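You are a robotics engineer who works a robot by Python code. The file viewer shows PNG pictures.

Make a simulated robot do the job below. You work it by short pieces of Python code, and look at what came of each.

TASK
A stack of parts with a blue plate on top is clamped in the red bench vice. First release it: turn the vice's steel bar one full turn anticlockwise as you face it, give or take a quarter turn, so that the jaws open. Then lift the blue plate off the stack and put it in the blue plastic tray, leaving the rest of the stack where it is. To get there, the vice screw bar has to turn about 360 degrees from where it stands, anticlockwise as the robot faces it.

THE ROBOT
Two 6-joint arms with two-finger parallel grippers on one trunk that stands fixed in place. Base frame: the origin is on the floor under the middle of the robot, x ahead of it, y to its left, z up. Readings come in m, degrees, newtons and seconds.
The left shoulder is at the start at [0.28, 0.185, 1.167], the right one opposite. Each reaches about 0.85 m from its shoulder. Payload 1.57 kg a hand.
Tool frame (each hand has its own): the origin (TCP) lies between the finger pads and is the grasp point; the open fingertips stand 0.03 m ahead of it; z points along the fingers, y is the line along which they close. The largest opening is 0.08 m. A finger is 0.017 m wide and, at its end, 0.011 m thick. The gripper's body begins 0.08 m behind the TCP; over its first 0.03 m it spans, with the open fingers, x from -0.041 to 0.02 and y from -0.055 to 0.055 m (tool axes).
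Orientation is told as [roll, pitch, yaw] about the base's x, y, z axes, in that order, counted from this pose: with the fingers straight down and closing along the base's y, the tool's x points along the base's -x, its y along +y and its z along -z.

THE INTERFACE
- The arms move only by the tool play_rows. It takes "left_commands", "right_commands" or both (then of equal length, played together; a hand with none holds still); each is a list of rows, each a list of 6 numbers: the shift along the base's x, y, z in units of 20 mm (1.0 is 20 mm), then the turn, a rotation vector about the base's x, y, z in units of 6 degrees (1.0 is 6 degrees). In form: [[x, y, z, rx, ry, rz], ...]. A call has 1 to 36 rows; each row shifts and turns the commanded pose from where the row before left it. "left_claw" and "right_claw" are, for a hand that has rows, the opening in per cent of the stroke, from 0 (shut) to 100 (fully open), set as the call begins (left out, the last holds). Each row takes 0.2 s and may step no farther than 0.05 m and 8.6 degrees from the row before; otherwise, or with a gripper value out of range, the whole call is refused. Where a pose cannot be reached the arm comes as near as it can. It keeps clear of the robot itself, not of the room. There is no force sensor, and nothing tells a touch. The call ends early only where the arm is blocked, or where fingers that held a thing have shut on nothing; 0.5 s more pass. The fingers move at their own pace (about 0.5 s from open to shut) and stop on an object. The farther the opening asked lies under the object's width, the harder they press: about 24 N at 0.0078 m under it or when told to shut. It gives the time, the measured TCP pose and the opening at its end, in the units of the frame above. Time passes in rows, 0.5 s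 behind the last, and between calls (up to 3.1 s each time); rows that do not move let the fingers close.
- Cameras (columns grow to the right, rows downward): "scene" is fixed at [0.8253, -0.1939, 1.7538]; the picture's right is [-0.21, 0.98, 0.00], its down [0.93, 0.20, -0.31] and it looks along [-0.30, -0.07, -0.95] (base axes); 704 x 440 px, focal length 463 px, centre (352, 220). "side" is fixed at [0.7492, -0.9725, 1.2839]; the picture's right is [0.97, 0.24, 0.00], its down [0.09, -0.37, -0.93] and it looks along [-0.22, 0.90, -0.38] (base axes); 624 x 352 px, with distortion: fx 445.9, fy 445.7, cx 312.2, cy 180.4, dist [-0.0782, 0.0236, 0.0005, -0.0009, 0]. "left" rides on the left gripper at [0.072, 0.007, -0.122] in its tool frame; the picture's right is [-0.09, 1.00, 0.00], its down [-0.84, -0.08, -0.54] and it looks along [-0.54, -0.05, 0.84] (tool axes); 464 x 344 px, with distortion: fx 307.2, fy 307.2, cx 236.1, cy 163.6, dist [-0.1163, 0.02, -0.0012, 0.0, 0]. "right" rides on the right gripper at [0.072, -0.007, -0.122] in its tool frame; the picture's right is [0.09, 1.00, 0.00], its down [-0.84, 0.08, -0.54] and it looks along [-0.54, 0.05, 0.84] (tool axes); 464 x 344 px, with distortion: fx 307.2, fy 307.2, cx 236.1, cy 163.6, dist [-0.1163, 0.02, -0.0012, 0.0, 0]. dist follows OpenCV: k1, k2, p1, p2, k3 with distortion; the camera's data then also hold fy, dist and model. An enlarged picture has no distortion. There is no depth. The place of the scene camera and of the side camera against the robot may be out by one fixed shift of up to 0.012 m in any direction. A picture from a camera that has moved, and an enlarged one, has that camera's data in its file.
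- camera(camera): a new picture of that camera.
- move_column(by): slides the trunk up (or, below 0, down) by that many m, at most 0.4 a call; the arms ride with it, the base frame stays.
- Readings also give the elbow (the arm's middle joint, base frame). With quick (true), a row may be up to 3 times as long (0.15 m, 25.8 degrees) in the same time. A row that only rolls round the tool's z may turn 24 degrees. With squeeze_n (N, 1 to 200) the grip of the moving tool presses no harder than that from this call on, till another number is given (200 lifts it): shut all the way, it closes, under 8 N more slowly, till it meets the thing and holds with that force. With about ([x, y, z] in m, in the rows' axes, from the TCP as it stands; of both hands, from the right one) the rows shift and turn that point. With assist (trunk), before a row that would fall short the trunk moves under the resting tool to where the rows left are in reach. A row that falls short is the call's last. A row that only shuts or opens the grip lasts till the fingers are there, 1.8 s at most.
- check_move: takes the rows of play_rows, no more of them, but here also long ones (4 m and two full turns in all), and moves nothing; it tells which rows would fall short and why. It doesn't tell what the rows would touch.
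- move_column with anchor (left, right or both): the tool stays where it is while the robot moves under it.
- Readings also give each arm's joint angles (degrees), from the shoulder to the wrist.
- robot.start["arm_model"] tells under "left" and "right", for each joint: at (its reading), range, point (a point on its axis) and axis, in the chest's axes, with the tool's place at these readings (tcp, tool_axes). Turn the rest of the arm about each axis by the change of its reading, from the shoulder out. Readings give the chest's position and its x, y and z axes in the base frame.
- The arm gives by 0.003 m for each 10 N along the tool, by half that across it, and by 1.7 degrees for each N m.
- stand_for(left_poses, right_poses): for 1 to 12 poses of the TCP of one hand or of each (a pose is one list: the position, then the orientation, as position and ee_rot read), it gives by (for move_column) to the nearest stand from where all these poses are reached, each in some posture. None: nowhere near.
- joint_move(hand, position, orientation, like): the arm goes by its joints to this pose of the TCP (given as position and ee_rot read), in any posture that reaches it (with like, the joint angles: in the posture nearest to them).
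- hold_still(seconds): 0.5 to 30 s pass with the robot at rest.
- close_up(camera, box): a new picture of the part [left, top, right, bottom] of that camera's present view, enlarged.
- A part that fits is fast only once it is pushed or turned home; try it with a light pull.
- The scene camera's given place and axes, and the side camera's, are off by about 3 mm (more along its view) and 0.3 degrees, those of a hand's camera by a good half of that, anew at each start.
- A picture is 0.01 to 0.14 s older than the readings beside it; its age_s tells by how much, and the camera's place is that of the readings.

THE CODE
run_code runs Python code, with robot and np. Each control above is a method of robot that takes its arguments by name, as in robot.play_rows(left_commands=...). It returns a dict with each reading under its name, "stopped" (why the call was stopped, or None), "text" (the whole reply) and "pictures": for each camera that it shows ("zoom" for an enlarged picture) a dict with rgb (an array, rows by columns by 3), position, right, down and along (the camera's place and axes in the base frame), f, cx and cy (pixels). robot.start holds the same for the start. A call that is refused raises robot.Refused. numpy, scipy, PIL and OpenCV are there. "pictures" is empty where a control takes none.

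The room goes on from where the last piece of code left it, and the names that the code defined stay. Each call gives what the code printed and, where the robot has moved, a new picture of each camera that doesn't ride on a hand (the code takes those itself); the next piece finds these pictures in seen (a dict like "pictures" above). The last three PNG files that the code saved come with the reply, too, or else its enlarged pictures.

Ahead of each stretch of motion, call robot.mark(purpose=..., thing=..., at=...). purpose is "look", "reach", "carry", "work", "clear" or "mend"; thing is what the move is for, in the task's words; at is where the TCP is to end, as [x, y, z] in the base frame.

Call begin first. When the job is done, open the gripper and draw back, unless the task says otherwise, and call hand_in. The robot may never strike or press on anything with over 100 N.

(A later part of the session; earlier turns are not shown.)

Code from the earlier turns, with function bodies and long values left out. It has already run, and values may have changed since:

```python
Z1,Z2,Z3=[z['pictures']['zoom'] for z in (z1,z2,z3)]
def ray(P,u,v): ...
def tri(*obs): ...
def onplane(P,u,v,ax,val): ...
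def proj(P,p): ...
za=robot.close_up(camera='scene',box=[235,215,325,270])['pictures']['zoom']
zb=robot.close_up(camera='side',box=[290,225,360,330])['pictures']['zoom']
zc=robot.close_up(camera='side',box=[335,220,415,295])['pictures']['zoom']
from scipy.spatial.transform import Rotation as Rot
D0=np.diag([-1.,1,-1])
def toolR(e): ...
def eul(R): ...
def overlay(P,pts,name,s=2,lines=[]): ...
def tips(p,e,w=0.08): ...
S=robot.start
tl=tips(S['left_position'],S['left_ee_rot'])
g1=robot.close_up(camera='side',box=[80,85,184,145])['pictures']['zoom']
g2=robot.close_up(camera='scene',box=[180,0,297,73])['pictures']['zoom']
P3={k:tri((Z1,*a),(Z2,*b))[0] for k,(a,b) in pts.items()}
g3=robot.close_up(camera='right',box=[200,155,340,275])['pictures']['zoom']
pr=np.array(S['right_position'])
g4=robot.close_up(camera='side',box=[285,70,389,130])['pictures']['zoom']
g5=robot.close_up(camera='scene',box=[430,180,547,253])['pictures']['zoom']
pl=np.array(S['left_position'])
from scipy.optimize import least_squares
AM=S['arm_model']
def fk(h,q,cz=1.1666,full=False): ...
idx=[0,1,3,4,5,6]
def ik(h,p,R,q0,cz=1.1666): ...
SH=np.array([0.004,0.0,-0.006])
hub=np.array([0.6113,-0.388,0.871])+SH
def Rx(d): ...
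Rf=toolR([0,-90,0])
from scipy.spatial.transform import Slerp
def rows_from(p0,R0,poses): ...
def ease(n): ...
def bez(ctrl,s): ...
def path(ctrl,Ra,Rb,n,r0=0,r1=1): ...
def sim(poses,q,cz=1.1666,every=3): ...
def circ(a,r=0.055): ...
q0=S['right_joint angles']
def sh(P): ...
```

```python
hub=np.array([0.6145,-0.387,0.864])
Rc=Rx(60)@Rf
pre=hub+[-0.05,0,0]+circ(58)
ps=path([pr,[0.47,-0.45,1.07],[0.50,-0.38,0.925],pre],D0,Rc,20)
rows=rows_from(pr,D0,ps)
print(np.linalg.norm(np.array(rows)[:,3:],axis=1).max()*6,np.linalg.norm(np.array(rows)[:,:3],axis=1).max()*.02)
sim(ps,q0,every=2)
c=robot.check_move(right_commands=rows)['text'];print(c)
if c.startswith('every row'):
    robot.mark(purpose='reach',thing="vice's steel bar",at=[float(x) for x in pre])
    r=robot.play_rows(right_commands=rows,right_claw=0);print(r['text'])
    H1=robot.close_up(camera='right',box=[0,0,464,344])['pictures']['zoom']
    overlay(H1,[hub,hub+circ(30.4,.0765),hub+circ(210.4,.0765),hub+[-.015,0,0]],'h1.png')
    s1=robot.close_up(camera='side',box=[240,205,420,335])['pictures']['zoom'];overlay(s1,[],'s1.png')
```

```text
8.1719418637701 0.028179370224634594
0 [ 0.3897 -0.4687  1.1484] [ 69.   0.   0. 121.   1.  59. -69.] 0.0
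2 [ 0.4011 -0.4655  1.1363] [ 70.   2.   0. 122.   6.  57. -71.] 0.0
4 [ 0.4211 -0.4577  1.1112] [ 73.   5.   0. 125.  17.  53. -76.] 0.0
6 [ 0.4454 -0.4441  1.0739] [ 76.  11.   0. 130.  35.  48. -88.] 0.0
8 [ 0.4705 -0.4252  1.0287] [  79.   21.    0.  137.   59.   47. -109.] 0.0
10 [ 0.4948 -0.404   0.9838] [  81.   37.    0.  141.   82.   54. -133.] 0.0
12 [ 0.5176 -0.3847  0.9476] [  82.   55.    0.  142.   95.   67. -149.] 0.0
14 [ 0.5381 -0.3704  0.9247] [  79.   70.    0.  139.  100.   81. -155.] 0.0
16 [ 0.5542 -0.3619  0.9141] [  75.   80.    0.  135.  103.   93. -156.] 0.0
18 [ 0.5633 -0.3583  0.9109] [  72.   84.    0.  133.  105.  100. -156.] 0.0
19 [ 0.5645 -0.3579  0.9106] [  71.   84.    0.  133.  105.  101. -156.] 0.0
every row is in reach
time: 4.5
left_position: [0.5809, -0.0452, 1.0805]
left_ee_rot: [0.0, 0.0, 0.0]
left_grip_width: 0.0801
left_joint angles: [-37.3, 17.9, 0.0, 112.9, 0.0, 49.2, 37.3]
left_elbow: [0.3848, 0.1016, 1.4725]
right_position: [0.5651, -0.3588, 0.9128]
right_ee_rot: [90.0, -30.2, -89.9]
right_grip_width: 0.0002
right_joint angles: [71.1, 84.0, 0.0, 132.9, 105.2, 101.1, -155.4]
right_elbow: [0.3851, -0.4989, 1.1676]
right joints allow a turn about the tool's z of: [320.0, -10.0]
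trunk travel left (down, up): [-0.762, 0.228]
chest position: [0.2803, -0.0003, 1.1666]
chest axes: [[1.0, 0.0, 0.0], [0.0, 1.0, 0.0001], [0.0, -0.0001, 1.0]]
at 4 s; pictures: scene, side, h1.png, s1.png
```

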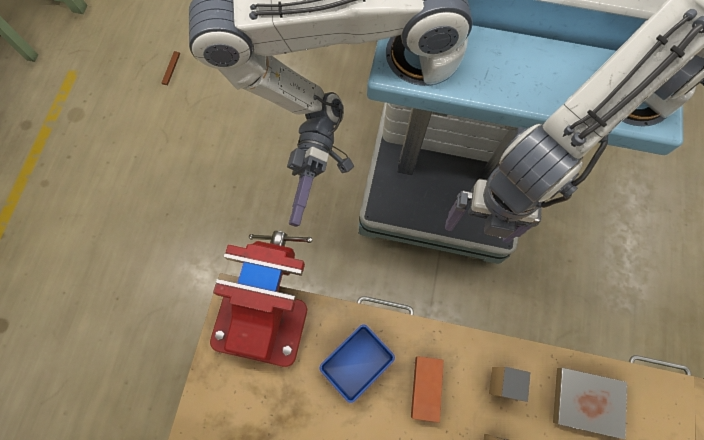

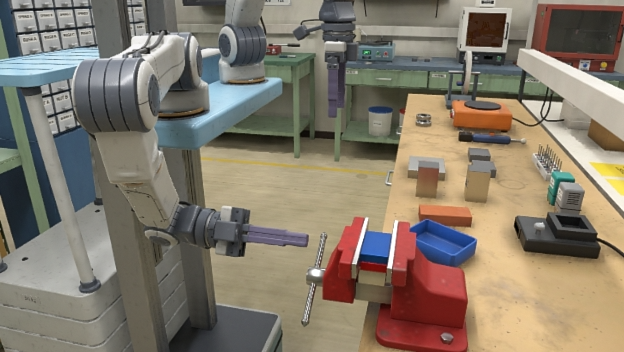

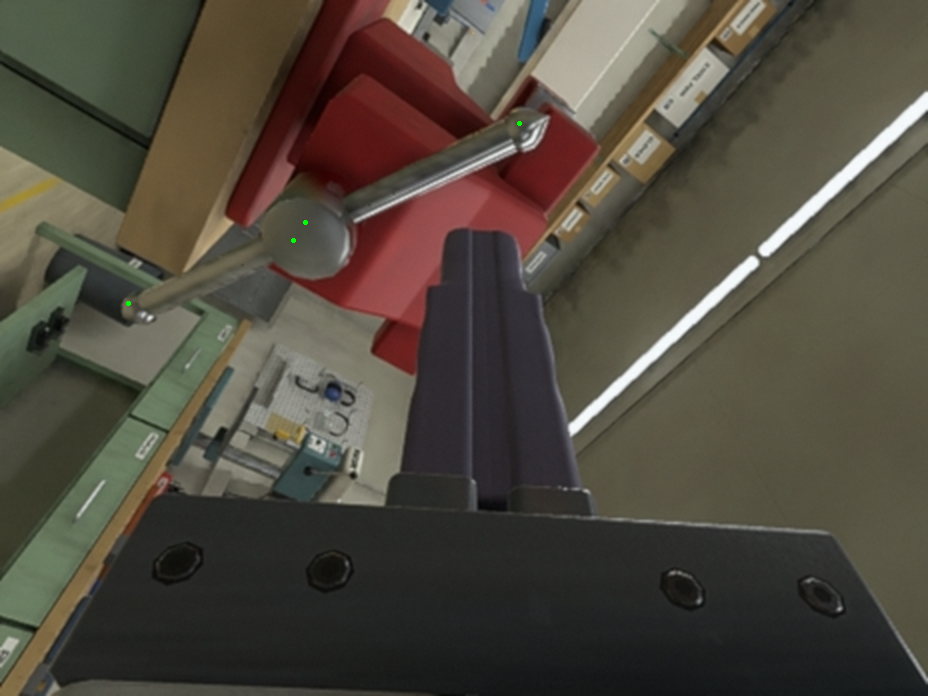

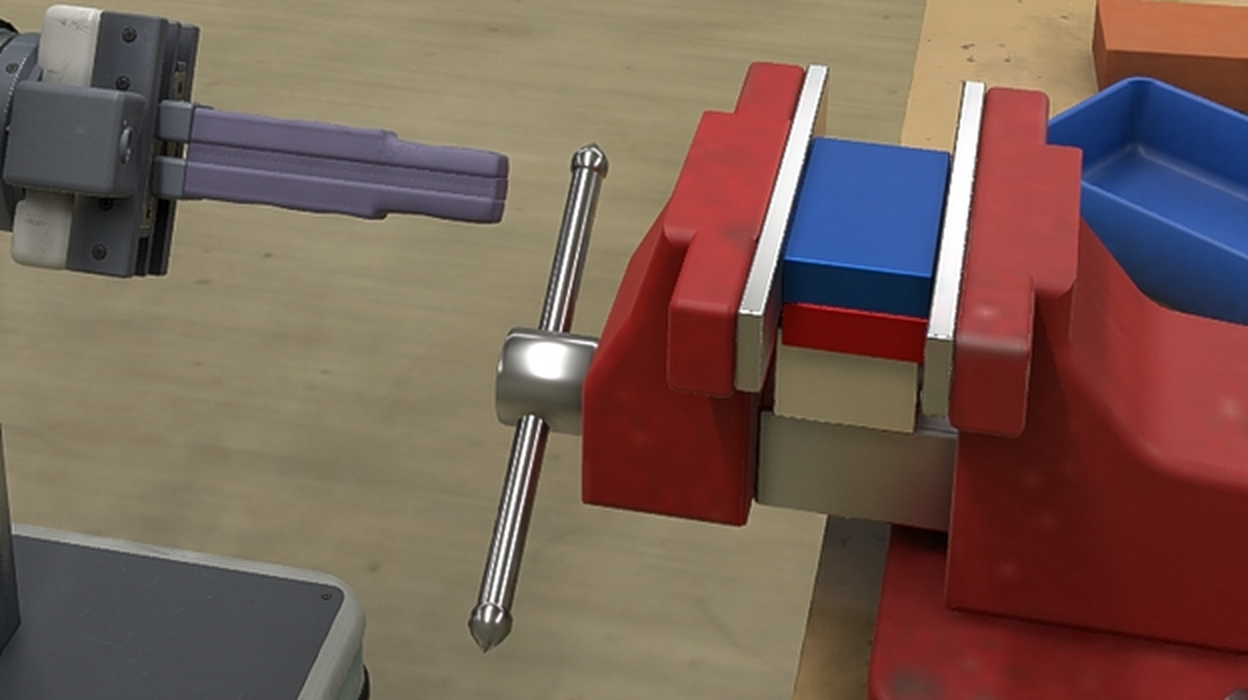

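```python
xin=0.5985
def cp(a,x): p=hub+circ(a,0.054);p[0]=x;return p
ps=[(cp(58,x),Rc) for x in (0.569,0.578,0.588)]+[(cp(57,0.595),Rc),(cp(55,xin),Rc)]
angs=[52,49,46,43,39,34,28,21,13,5,-3,-11,-19,-27,-34,-39,-41]
ps+=[(cp(a,xin-0.004*max(0,49-a)/360),Rc) for a in angs]
rows=rows_from(pre,Rc,ps)
c=robot.check_move(right_commands=rows)['text'];print(c)
def look(tag):
    H=robot.close_up(camera='right',box=[0,0,464,344])['pictures']['zoom'];overlay(H,[hub],'h%s.png'%tag)
    s=robot.close_up(camera='side',box=[240,205,420,335])['pictures']['zoom'];overlay(s,[],'s%s.png'%tag)
    return H,s
if c.startswith('every row'):
    robot.mark(purpose='work',thing="vice's steel bar",at=[float(x) for x in ps[-1][0]])
    r=robot.play_rows(right_commands=rows);print(r['text']);cur=ps[-1][0];print(cur)
    H2,s2=look('2')
```

```text
every row is in reach
time: 9.3
left_position: [0.5808, -0.0452, 1.0806]
left_ee_rot: [0.0, 0.0, 0.0]
left_grip_width: 0.0801
left_joint angles: [-37.3, 17.9, 0.0, 112.9, 0.0, 49.2, 37.3]
left_elbow: [0.3848, 0.1016, 1.4725]
right_position: [0.5964, -0.346, 0.8294]
right_ee_rot: [90.1, -30.1, -89.8]
right_grip_width: 0.0002
right_joint angles: [60.4, 97.4, 0.0, 117.2, 114.8, 106.2, -151.0]
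right_elbow: [0.4409, -0.4671, 1.0915]
right joints allow a turn about the tool's z of: [320.0, -20.0]
trunk travel left (down, up): [-0.762, 0.228]
chest position: [0.2803, -0.0002, 1.1666]
chest axes: [[1.0, 0.0, 0.0], [0.0, 1.0, 0.0], [0.0, 0.0, 1.0]]
[ 0.5975 -0.3462  0.8286]
at 9 s; pictures: scene, side, h2.png, s2.png
```

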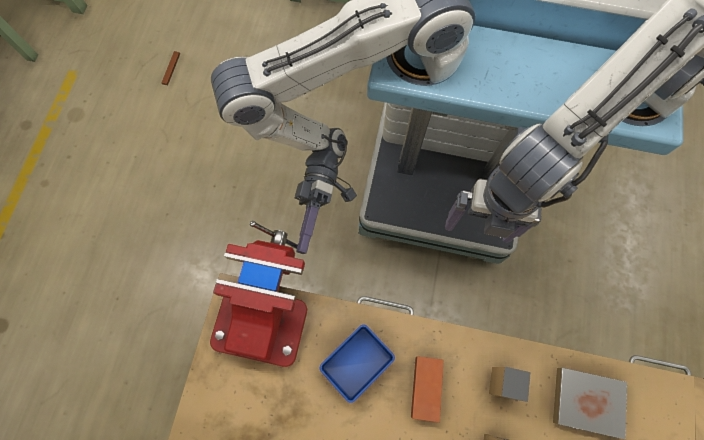

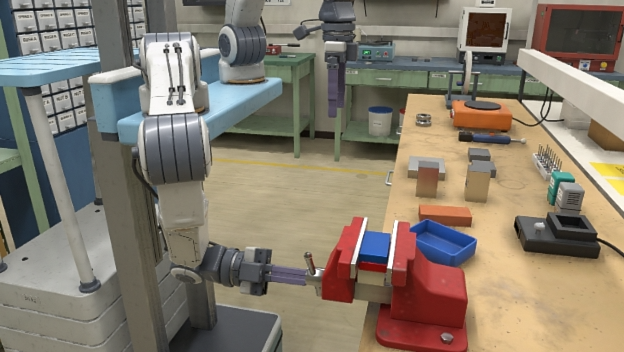

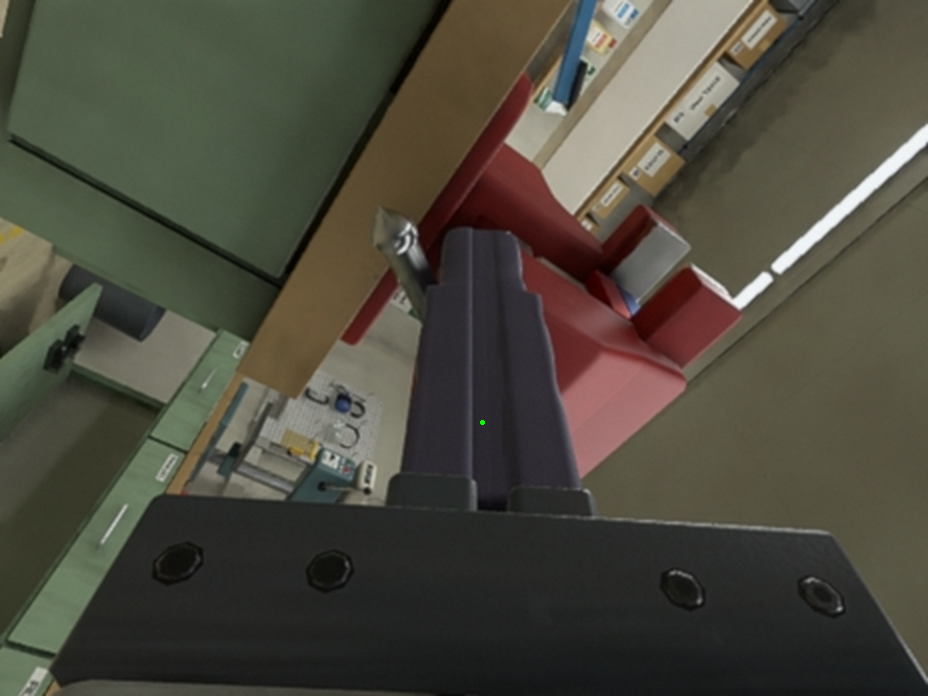

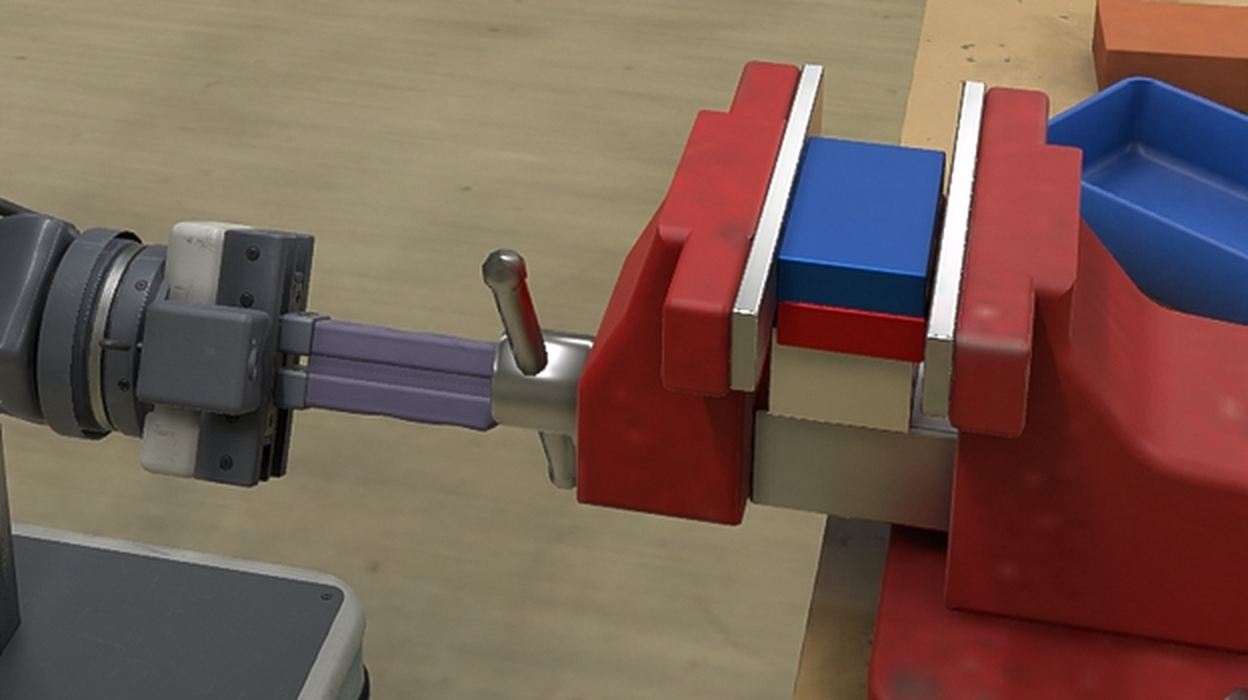

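```python
steps=np.array([3,6,9]+[11.5]*20+[10,7,4,2]);steps=steps*270.5/steps.sum()
angs=-41-np.cumsum(steps)
ps=[(cp(a,cur[0]-0.0045*(-41-a)/270),Rc) for a in angs]
rows=rows_from(cur,Rc,ps)
c=robot.check_move(right_commands=rows)['text'];print(c)
if c.startswith('every row'):
    robot.mark(purpose='work',thing="vice's steel bar",at=[float(x) for x in ps[-1][0]])
    r=robot.play_rows(right_commands=rows);print(r['text']);cur=ps[-1][0];print(cur)
    H3,s3=look('3')
    t3=robot.close_up(camera='scene',box=[205,225,322,305])['pictures']['zoom'];overlay(t3,[],'t3.png')
```

```text
every row is in reach
time: 15.3
left_position: [0.5809, -0.0452, 1.0805]
left_ee_rot: [0.0, 0.0, 0.0]
left_grip_width: 0.0801
left_joint angles: [-37.3, 17.9, 0.0, 112.9, 0.0, 49.2, 37.3]
left_elbow: [0.3848, 0.1016, 1.4725]
right_position: [0.5924, -0.3514, 0.9064]
right_ee_rot: [90.1, -30.2, -90.1]
right_grip_width: 0.0002
right_joint angles: [62.5, 84.6, 0.0, 131.4, 112.7, 105.8, -153.0]
right_elbow: [0.4326, -0.4799, 1.1636]
right joints allow a turn about the tool's z of: [320.0, -20.0]
trunk travel left (down, up): [-0.762, 0.228]
chest position: [0.2804, -0.0004, 1.1666]
chest axes: [[1.0, 0.0001, -0.0001], [-0.0001, 1.0, 0.0002], [0.0001, -0.0002, 1.0]]
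[ 0.593  -0.3512  0.9044]
at 15 s; pictures: scene, side, h3.png, s3.png, t3.png
```

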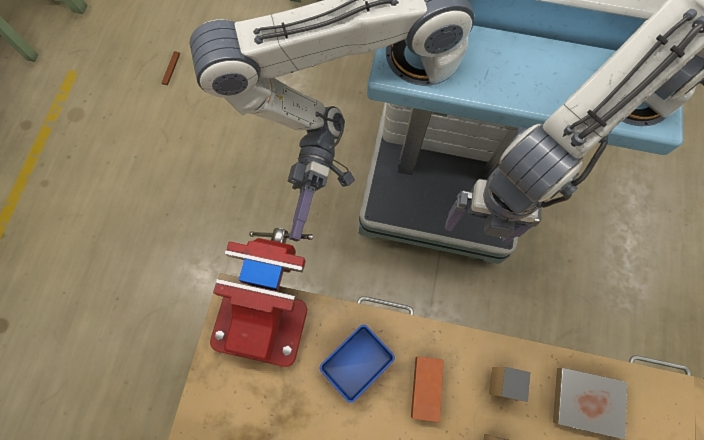

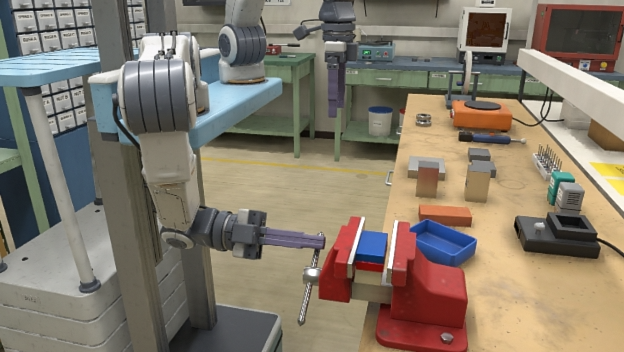

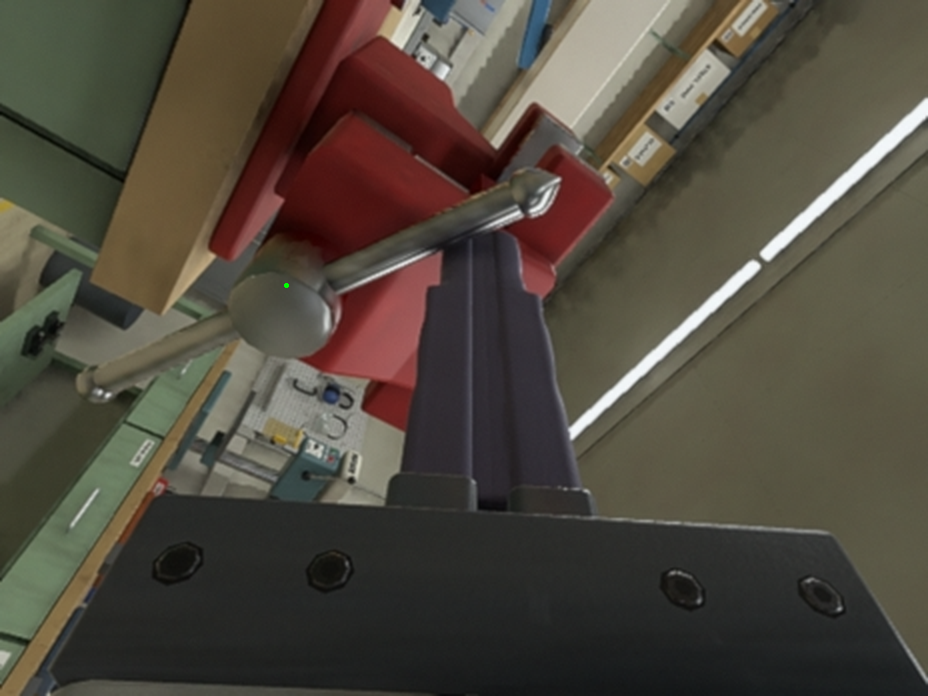

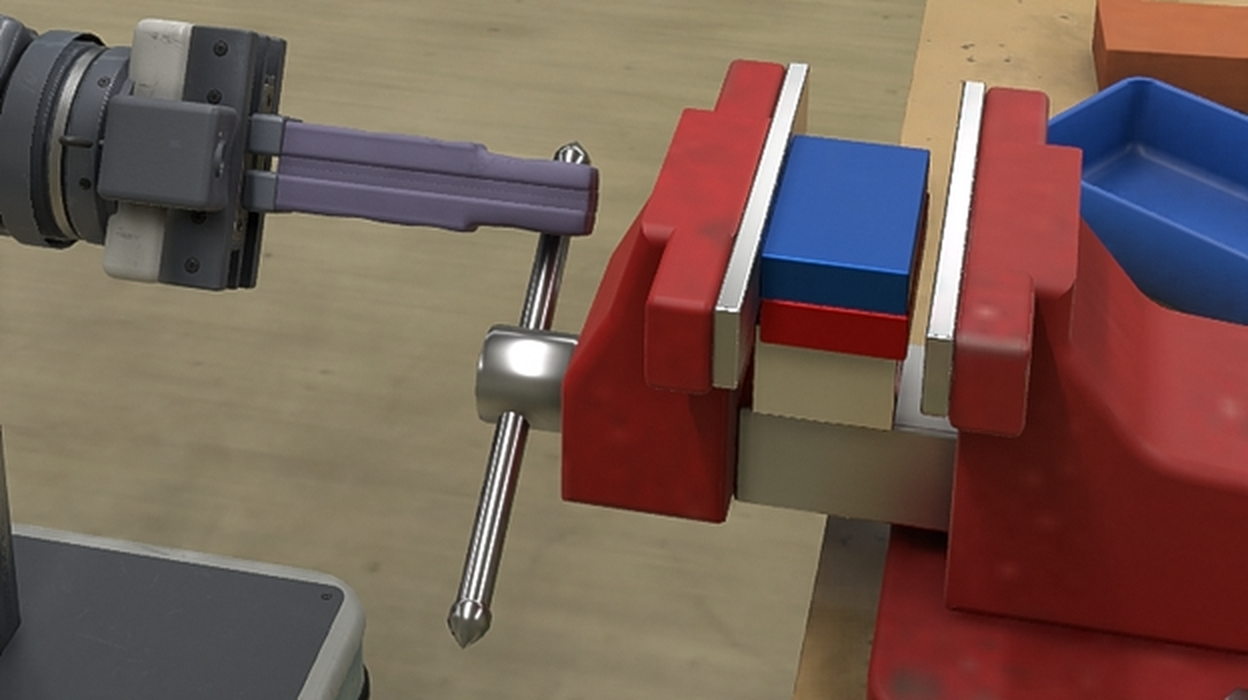

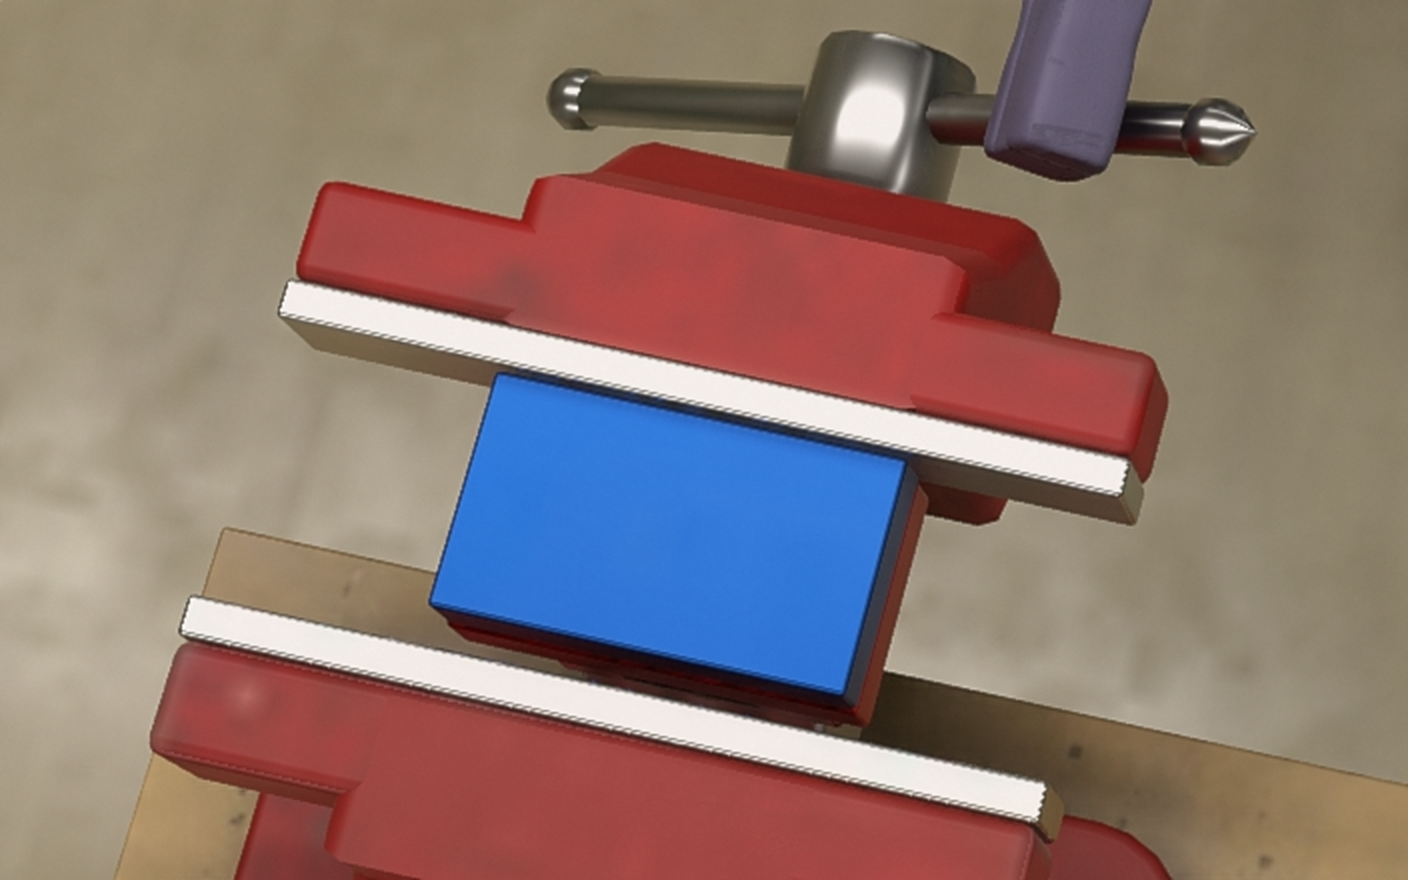

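```python
T,Sd=sh(t3),sh(s3)
def tt(a,b): return tri((T,a[0]/2,a[1]/2),(Sd,b[0]/2,b[1]/2))
A=tt((574,98),(469,617))[0];B=tt((1216,131),(572,159))[0];print(A,B,'bar angle',np.degrees(np.arctan2(B[2]-A[2],B[1]-A[1])))
C=[]
for a,b in [((497,373),(763,253)),((429,603),(909,273)),((906,461),(793,135)),((845,694),(929,149))]:
    p,e=tt(a,b);C.append(p);print(p,np.round(e,4))
C=np.array(C);print('centre',C.mean(0))
print('red far +y top',tt((868,709),(929,193)))
print('blue far +y bottom',onplane(T,857/2,707/2,2,C[:,2].mean()-0.014))
# fingertip check
Rm=toolR(r['right_ee_rot']);pm=np.array(r['right_position'])
print('tip mid (-x side)',pm+Rm@[-.0085,0,.03],tt((985,150),(599,196)))
plate=C.mean(0)
above=np.array([plate[0],plate[1],plate[2]+0.03+0.03])
ps=path([cur,cur+[-0.012,0,0.07],[0.64,-0.38,1.05],above+[0,0,0.06],above],Rc,D0,24,0.05,0.97)
rows=rows_from(cur,Rc,ps)
print(np.linalg.norm(np.array(rows)[:,3:],axis=1).max()*6)
q=r['right_joint angles']
for p,R in ps:
    q,e=ik('right',p,R,q);tp=np.array(tips(p,eul(R)));print(p,np.round(q),tp[tp[:,2].argmin()])
print(robot.check_move(right_commands=rows)['text'])
```

```text
[ 0.6095 -0.4542  0.8284] [ 0.6094 -0.3231  0.9041] bar angle 30.000106903339084
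[ 0.6838 -0.422   0.9394] [0.0002 0.0002]
[ 0.7227 -0.4221  0.939 ] [0.0002 0.0002]
[ 0.6831 -0.3534  0.9387] [0.0007 0.0007]
[ 0.7224 -0.353   0.9392] [0.0001 0.0001]
centre [ 0.703  -0.3877  0.9391]
red far +y top (array([ 0.7227, -0.3518,  0.9239]), [np.float64(0.0005265992574797049), np.float64(0.0005265992574799178)])
blue far +y bottom [ 0.7223 -0.3534  0.9251]
tip mid (-x side) [ 0.6224 -0.3588  0.9107] (array([ 0.6247, -0.3591,  0.9135]), [np.float64(0.000392450517872198), np.float64(0.0003924505178719171)])
7.41144121644211
[ 0.5928 -0.3512  0.9056] [  62.   85.    0.  131.  113.  106. -153.] [ 0.6228 -0.3694  0.8572]
[ 0.5923 -0.3513  0.9092] [  62.   84.    0.  132.  113.  106. -153.] [ 0.6223 -0.3694  0.8608]
[ 0.5918 -0.3515  0.9151] [  63.   83.    0.  133.  113.  106. -153.] [ 0.6218 -0.3696  0.8667]
[ 0.5916 -0.3519  0.9233] [  63.   80.    0.  135.  113.  103. -153.] [ 0.6206 -0.3704  0.8744]
[ 0.5923 -0.3528  0.9334] [  64.   75.    0.  138.  113.   99. -153.] [ 0.6191 -0.372   0.8836]
[ 0.5943 -0.3543  0.9453] [  64.   69.    0.  140.  113.   93. -152.] [ 0.6185 -0.3744  0.8945]
[ 0.5979 -0.3564  0.9584] [  63.   62.    0.  142.  114.   86. -149.] [ 0.6192 -0.3777  0.9068]
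[ 0.6034 -0.3591  0.9723] [  62.   54.    0.  143.  114.   78. -145.] [ 0.6215 -0.382   0.9201]
[ 0.6109 -0.3624  0.9862] [  59.   46.    0.  143.  113.   69. -140.] [ 0.6254 -0.3871  0.9338]
[ 0.6201 -0.366   0.9994] [  56.   38.    0.  141.  110.   60. -132.] [ 0.6311 -0.3929  0.9472]
[ 0.6306 -0.3697  1.0113] [  53.   32.    0.  138.  104.   51. -123.] [ 0.6381 -0.3991  0.9597]
[ 0.642  -0.3734  1.0211] [  49.   28.    0.  133.   95.   43. -112.] [ 0.6461 -0.4054  0.9708]
[ 0.6536 -0.3768  1.0284] [ 46.  26.   0. 128.  82.  37. -98.] [ 0.6547 -0.4115  0.9797]
[ 0.6647 -0.3798  1.0329] [ 42.  26.   0. 122.  67.  33. -82.] [ 0.6632 -0.4172  0.9863]
[ 0.6749 -0.3823  1.0346] [ 39.  26.   0. 117.  50.  33. -67.] [ 0.6711 -0.4223  0.9904]
[ 0.6836 -0.3842  1.0336] [ 36.  28.   0. 112.  36.  34. -53.] [ 0.6781 -0.4267  0.9919]
[ 0.6906 -0.3856  1.0304] [ 33.  30.   0. 107.  24.  37. -43.] [ 0.6838 -0.4303  0.9913]
[ 0.6958 -0.3865  1.0254] [ 31.  32.   0. 103.  16.  40. -36.] [ 0.6882 -0.4333  0.9889]
[ 0.6993 -0.3871  1.0195] [ 29.  34.   0. 100.   9.  42. -32.] [ 0.6912 -0.4355  0.9853]
[ 0.7014 -0.3874  1.0133] [ 27.  36.   0.  97.   4.  45. -28.] [ 0.693  -0.4371  0.9812]
[ 0.7025 -0.3876  1.0076] [ 26.  38.   0.  95.   1.  47. -26.] [ 0.694  -0.4383  0.9771]
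[ 0.7029 -0.3876  1.0031] [ 26.  38.   0.  95.   0.  47. -26.] [ 0.7114 -0.4276  0.9731]
[ 0.703  -0.3877  1.0001] [ 26.  39.   0.  95.   0.  46. -26.] [ 0.7115 -0.4277  0.9701]
[ 0.703  -0.3877  0.9991] [ 26.  39.   0.  95.   0.  46. -26.] [ 0.7115 -0.4277  0.9691]
every row is in reach
at 15 s; pictures: scene, side
```

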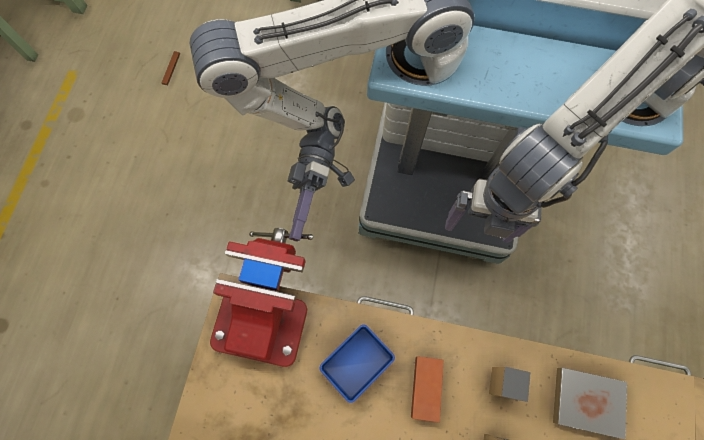

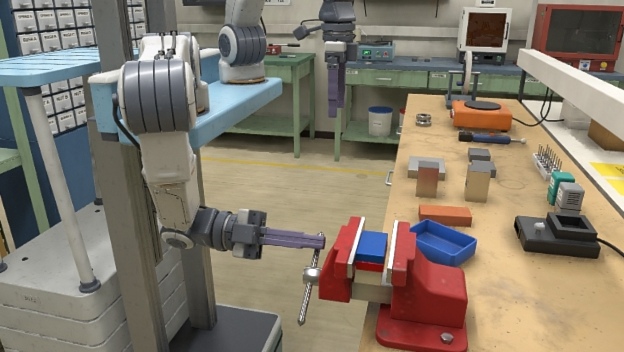

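```python
above=np.array([plate[0],plate[1],plate[2]+0.03+0.02])
ctrl=[cur,cur+[-0.012,0,0.07],[0.64,-0.38,1.05],above+[0,0,0.06],above]
sl=Slerp([0,1],Rot.from_matrix([Rc,D0]))
def at(s): return bez(ctrl,s),sl(np.clip((s-0.05)/0.9,0,1)).as_matrix()
pa=[at(s) for s in 0.25*ease(6)];pb=[at(0.25+0.75*s) for s in ease(17)]
ra=rows_from(cur,Rc,pa);rb=rows_from(*pa[-1],pb)
print(np.linalg.norm(np.array(ra+rb)[:,3:],axis=1).max()*6)
c=robot.check_move(right_commands=ra+rb)['text'];print(c)
if c.startswith('every row') and np.linalg.norm(np.array(ra+rb)[:,3:],axis=1).max()*6<8.55:
    robot.mark(purpose='clear',thing="vice's steel bar",at=[float(x) for x in pa[-1][0]])
    r=robot.play_rows(right_commands=ra);print(r['stopped'],r['right_position'],pa[-1][0])
    if not r['stopped']:
        robot.mark(purpose='reach',thing="blue plate",at=[float(x) for x in above])
        r=robot.play_rows(right_commands=rb,right_claw=100);print(r['text']);cur=above.copy();print(cur)
        H4=robot.close_up(camera='right',box=[116,30,356,208])['pictures']['zoom'];overlay(H4,list(C)+tips(r['right_position'],r['right_ee_rot']),'h4.png')
        s4=sh(robot.close_up(camera='side',box=[290,190,470,320])['pictures']['zoom']);overlay(s4,list(C)+tips(r['right_position'],r['right_ee_rot']),'s4.png')
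```

```text
8.03330720850241
every row is in reach
None [0.6017, -0.3576, 0.9726] [ 0.6034 -0.3591  0.9718]
time: 20.8
left_position: [0.581, -0.0452, 1.0805]
left_ee_rot: [0.0, 0.0, 0.0]
left_grip_width: 0.0801
left_joint angles: [-37.3, 17.9, 0.0, 112.9, 0.0, 49.2, 37.3]
left_elbow: [0.3848, 0.1016, 1.4725]
right_position: [0.7025, -0.387, 0.9902]
right_ee_rot: [0.0, -0.1, 0.1]
right_grip_width: 0.08
right_joint angles: [25.7, 39.9, 0.0, 95.2, 0.1, 44.8, -25.8]
right_elbow: [0.4937, -0.2875, 1.3962]
right joints allow a turn about the tool's z of: [190.0, -140.0]
trunk travel left (down, up): [-0.762, 0.228]
chest position: [0.2804, -0.0003, 1.1666]
chest axes: [[1.0, 0.0, -0.0001], [0.0, 1.0, 0.0001], [0.0001, -0.0001, 1.0]]
[ 0.703  -0.3877  0.9891]
at 21 s; pictures: scene, side, h4.png, s4.png
```

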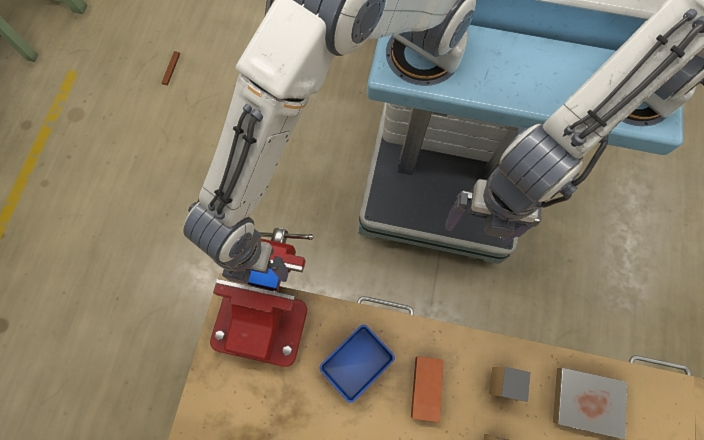

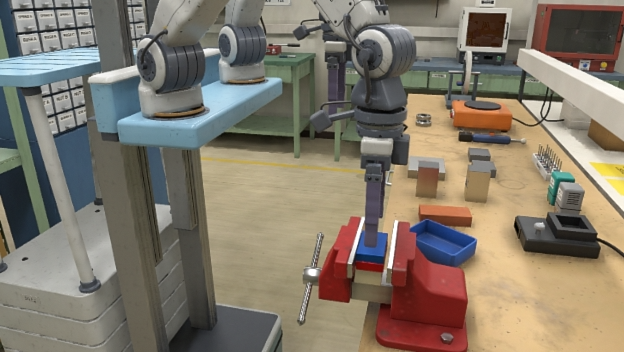

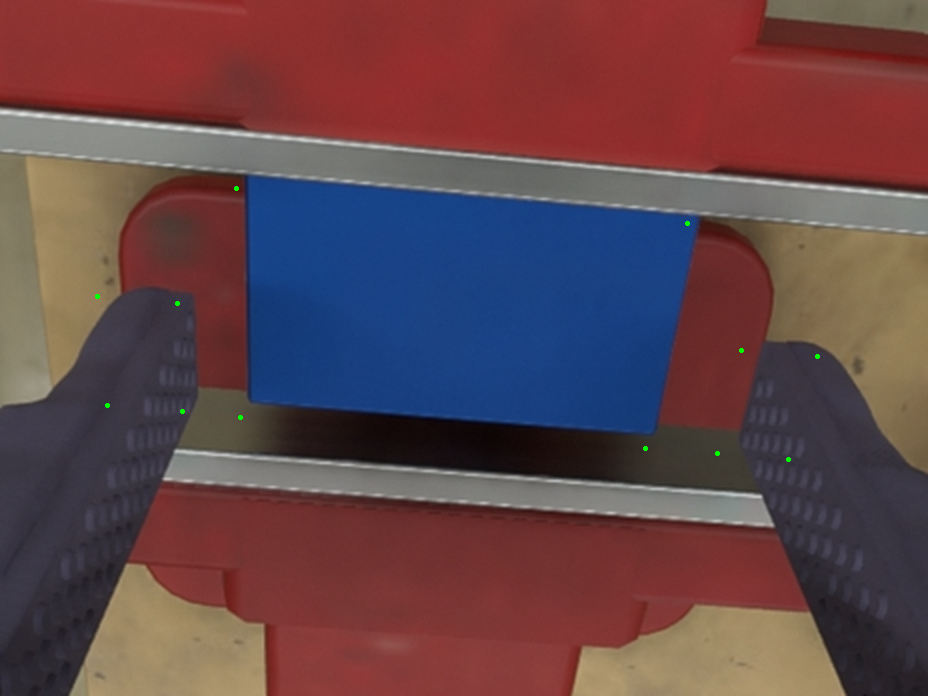

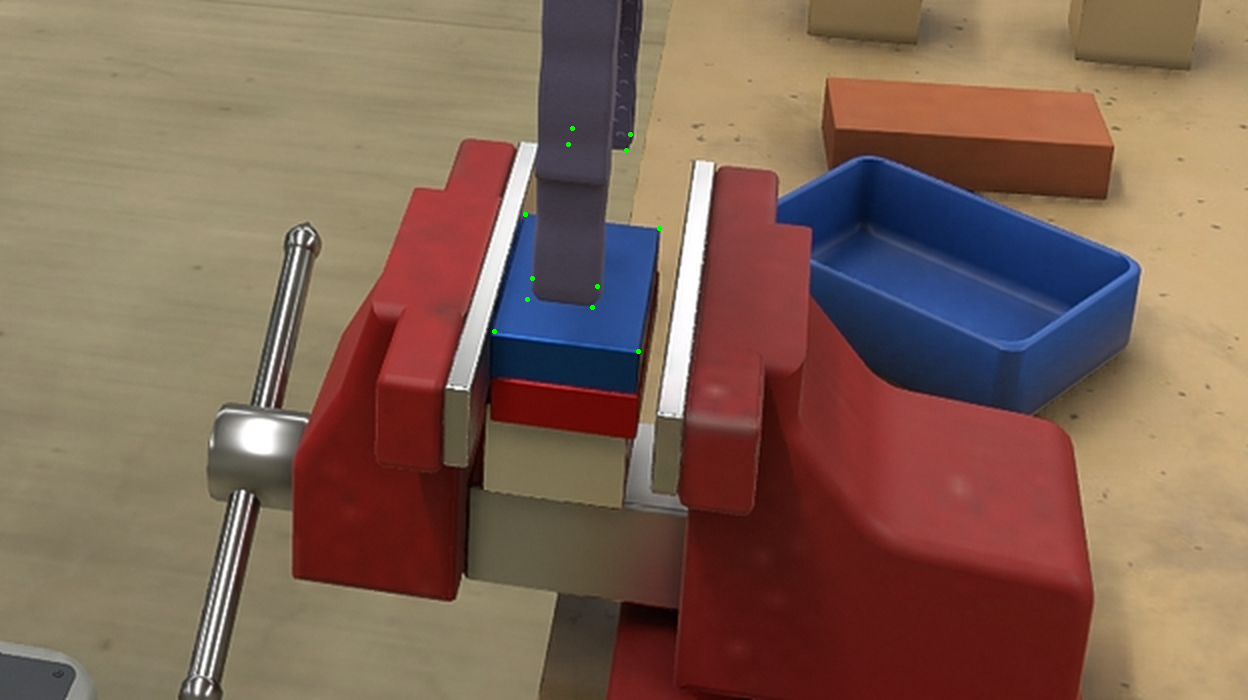

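```python
grasp=np.array([0.7025,-0.3886,0.9585])
ps=path([cur,[grasp[0],grasp[1],0.975],grasp],D0,D0,6)
robot.mark(purpose='reach',thing="blue plate",at=[float(x) for x in grasp])
r=robot.play_rows(right_commands=rows_from(cur,D0,ps));cur=grasp.copy();print(r['stopped'],r['right_position'])
if not r['stopped'] and abs(r['right_position'][2]-grasp[2])<0.0025:
    r=robot.play_rows(right_commands=[[0]*6],right_claw=72);print(r['text'])
H5=robot.close_up(camera='right',box=[116,30,356,208])['pictures']['zoom'];overlay(H5,[],'h5.png')
s5=sh(robot.close_up(camera='side',box=[335,215,485,300])['pictures']['zoom']);overlay(s5,[],'s5.png')
# tray and bench
TZ=sh(Z3)
rim=np.array([onplane(TZ,u,v,2,0.854) for u,v in [(366,80),(489,210),(316,389),(193,252)]]);print(rim,rim.mean(0))
print('rim check',tri((TZ,489,210),(s4,868/2,158/2)),tri((TZ,316,389),(s4,1137/2,268/2)),tri((TZ,193,252),(s4,1010/2,349/2)))
print('floor at +y corner',onplane(s4,868/2,228/2,1,rim[1,1]-0.008))
ob=tri((TZ,579,207),(s4,825/2,126/2));print('orange top',ob)
o2=onplane(s4,1113/2,146/2,2,ob[0][2]);print(o2,onplane(s4,1107/2,197/2,1,o2[1]))
s6=sh(robot.close_up(camera='side',box=[390,205,494,275])['pictures']['zoom']);overlay(s6,list(rim)+[p-[0,0,.034] for p in rim],'s6.png')
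```

```text
None [0.7011, -0.3875, 0.9586]
time: 22.9
left_position: [0.5809, -0.0452, 1.0805]
left_ee_rot: [0.0, 0.0, 0.0]
left_grip_width: 0.0801
left_joint angles: [-37.3, 17.9, 0.0, 112.9, 0.0, 49.2, 37.3]
left_elbow: [0.3848, 0.1016, 1.4725]
right_position: [0.7011, -0.3876, 0.9586]
right_ee_rot: [0.0, -0.1, 0.1]
right_grip_width: 0.0692
right_joint angles: [25.7, 43.3, 0.0, 96.2, 0.1, 40.4, -25.9]
right_elbow: [0.5064, -0.2915, 1.3835]
right joints allow a turn about the tool's z of: [190.0, -140.0]
trunk travel left (down, up): [-0.762, 0.228]
chest position: [0.2804, -0.0003, 1.1666]
chest axes: [[1.0, 0.0, -0.0001], [0.0, 1.0, 0.0], [0.0001, 0.0, 1.0]]
[[ 0.744  -0.1902  0.854 ]
 [ 0.7895 -0.1225  0.854 ]
 [ 0.8821 -0.1843  0.854 ]
 [ 0.8367 -0.2521  0.854 ]] [ 0.8131 -0.1873  0.854 ]
rim check (array([ 0.7892, -0.1225,  0.8544]), [np.float64(0.00041413987539987894), np.float64(0.0004141398754002838)]) (array([ 0.8823, -0.1843,  0.8531]), [np.float64(0.00021994203379226504), np.float64(0.00021994203379223763)]) (array([ 0.8363, -0.2521,  0.8536]), [np.float64(0.00042955986687563056), np.float64(0.00042955986687583596)])
floor at +y corner [ 0.7913 -0.1305  0.8282]
orange top (array([ 0.7756, -0.0808,  0.8458]), [np.float64(0.003332015026816289), np.float64(0.003332015026816247)])
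[ 0.8848 -0.0709  0.8458] [ 0.8855 -0.0709  0.8227]
at 23 s; pictures: scene, side, h5.png, s5.png, s6.png
```

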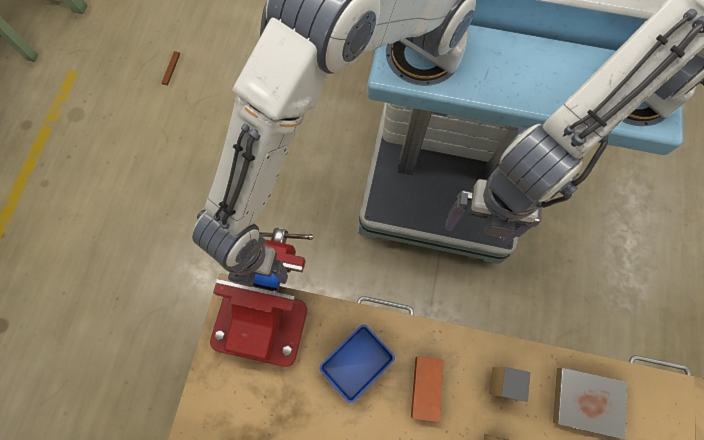

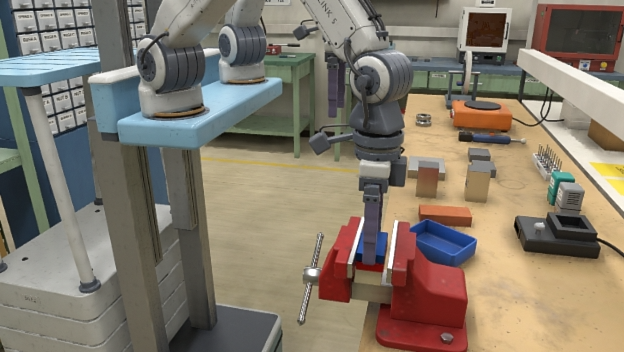

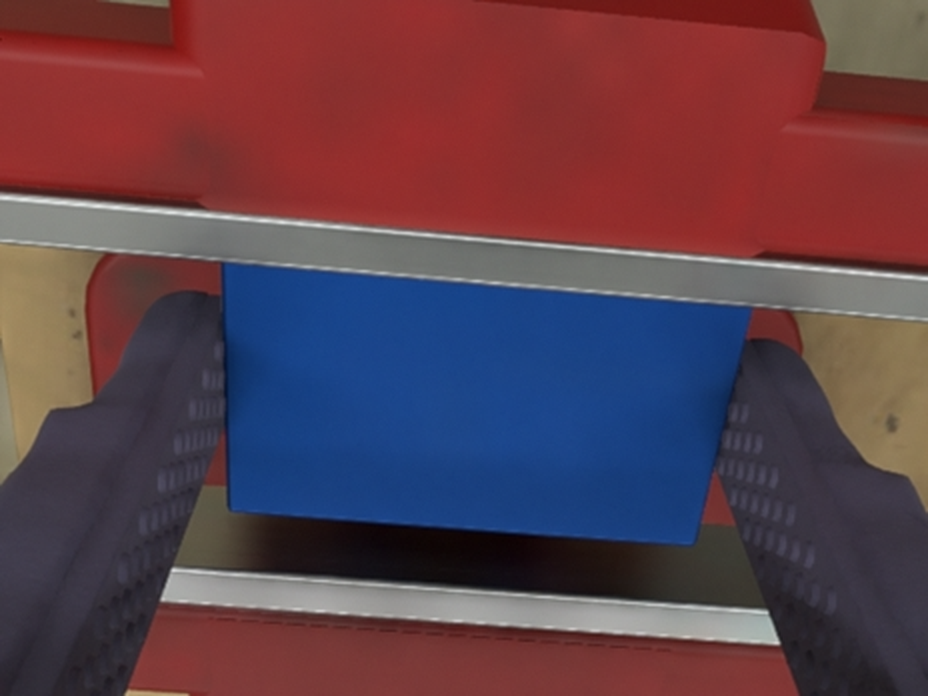

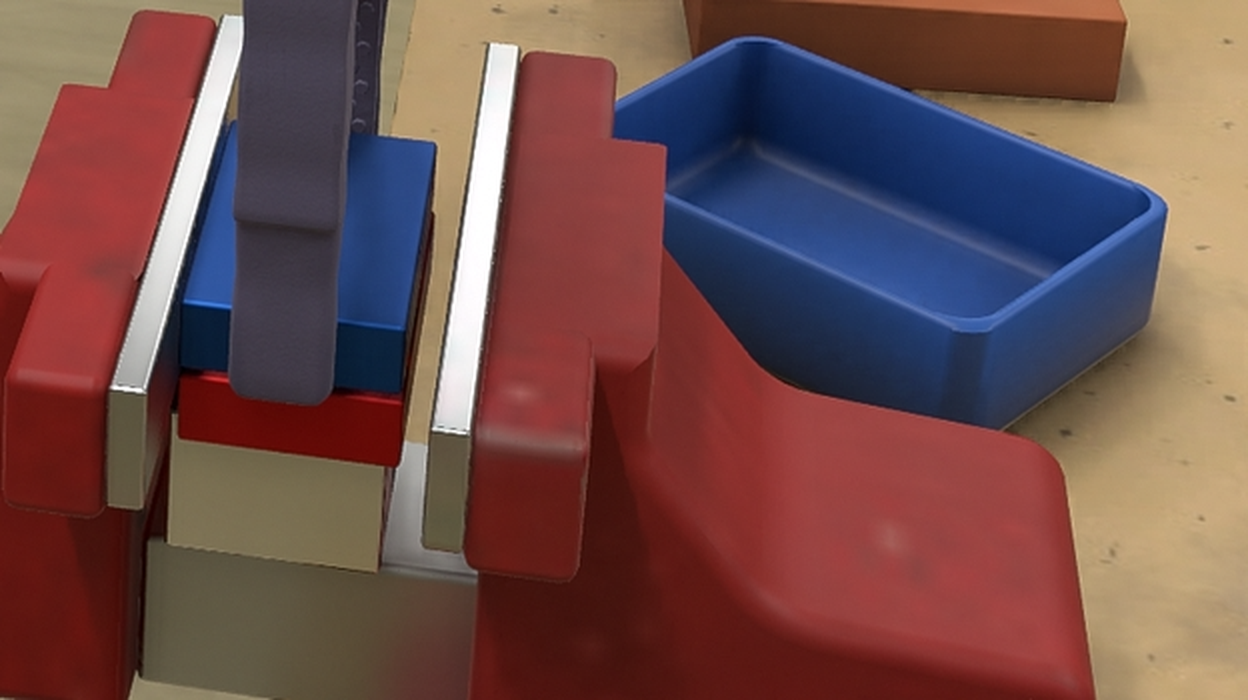

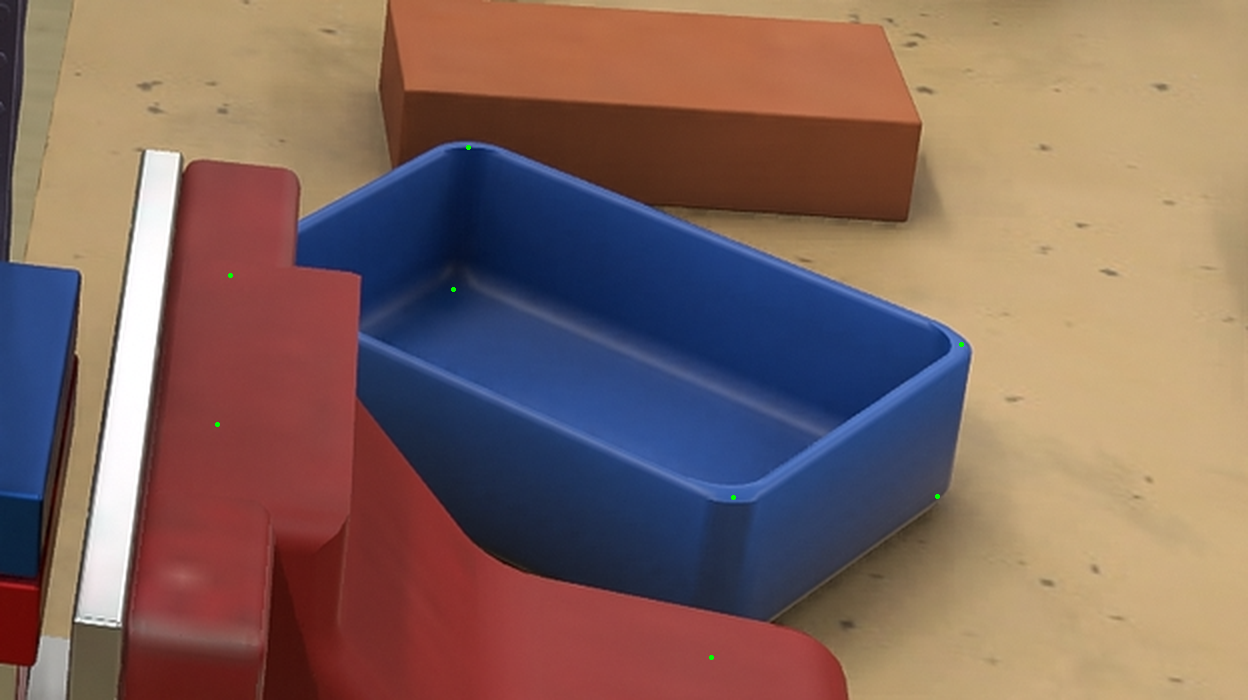

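```python
from scipy.ndimage import map_coordinates,gaussian_filter
def samp(P,X):
    q=X-P['position'];z=q@P['along'];u=P['cx']+P['f']*(q@P['right'])/z;v=P['cy']+P['f']*(q@P['down'])/z
    g=map_coordinates(P['rgb'].astype(float).mean(2),[v-.5,u-.5],order=1,mode='nearest');return gaussian_filter(g,1)-gaussian_filter(g,8)
for (x0,x1,y0,y1) in [(0.70,0.745,-0.09,-0.01)]:
    res=[]
    for z in np.arange(0.808,0.83,0.001):
        X=np.stack(np.meshgrid(np.arange(x0,x1,.0005),np.arange(y0,y1,.0005),[z]),-1)[:,:,0]
        res.append((round(z,3),round(np.corrcoef(samp(TZ,X).ravel(),samp(s6,X).ravel())[0,1],2)))
    print(sorted(res,key=lambda t:-t[1])[:3])
up=cur+[0.002,0,0.04]
ps=path([cur,cur+[0.002,0,0.015],up],D0,D0,6)
robot.mark(purpose='carry',thing="blue plate",at=[float(x) for x in up])
r=robot.play_rows(right_commands=rows_from(cur,D0,ps));cur=up.copy();print(r['stopped'],r['right_position'],r['right_grip_width'])
s7=sh(robot.close_up(camera='side',box=[320,195,440,295])['pictures']['zoom']);overlay(s7,tips(r['right_position'],r['right_ee_rot'],0.07),'s7.png')
```

```text
[(np.float64(0.82), np.float64(0.07)), (np.float64(0.821), np.float64(0.07)), (np.float64(0.813), np.float64(0.03))]
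None [0.7045, -0.3884, 0.9997] 0.0692
at 25 s; pictures: scene, side, s7.png
```

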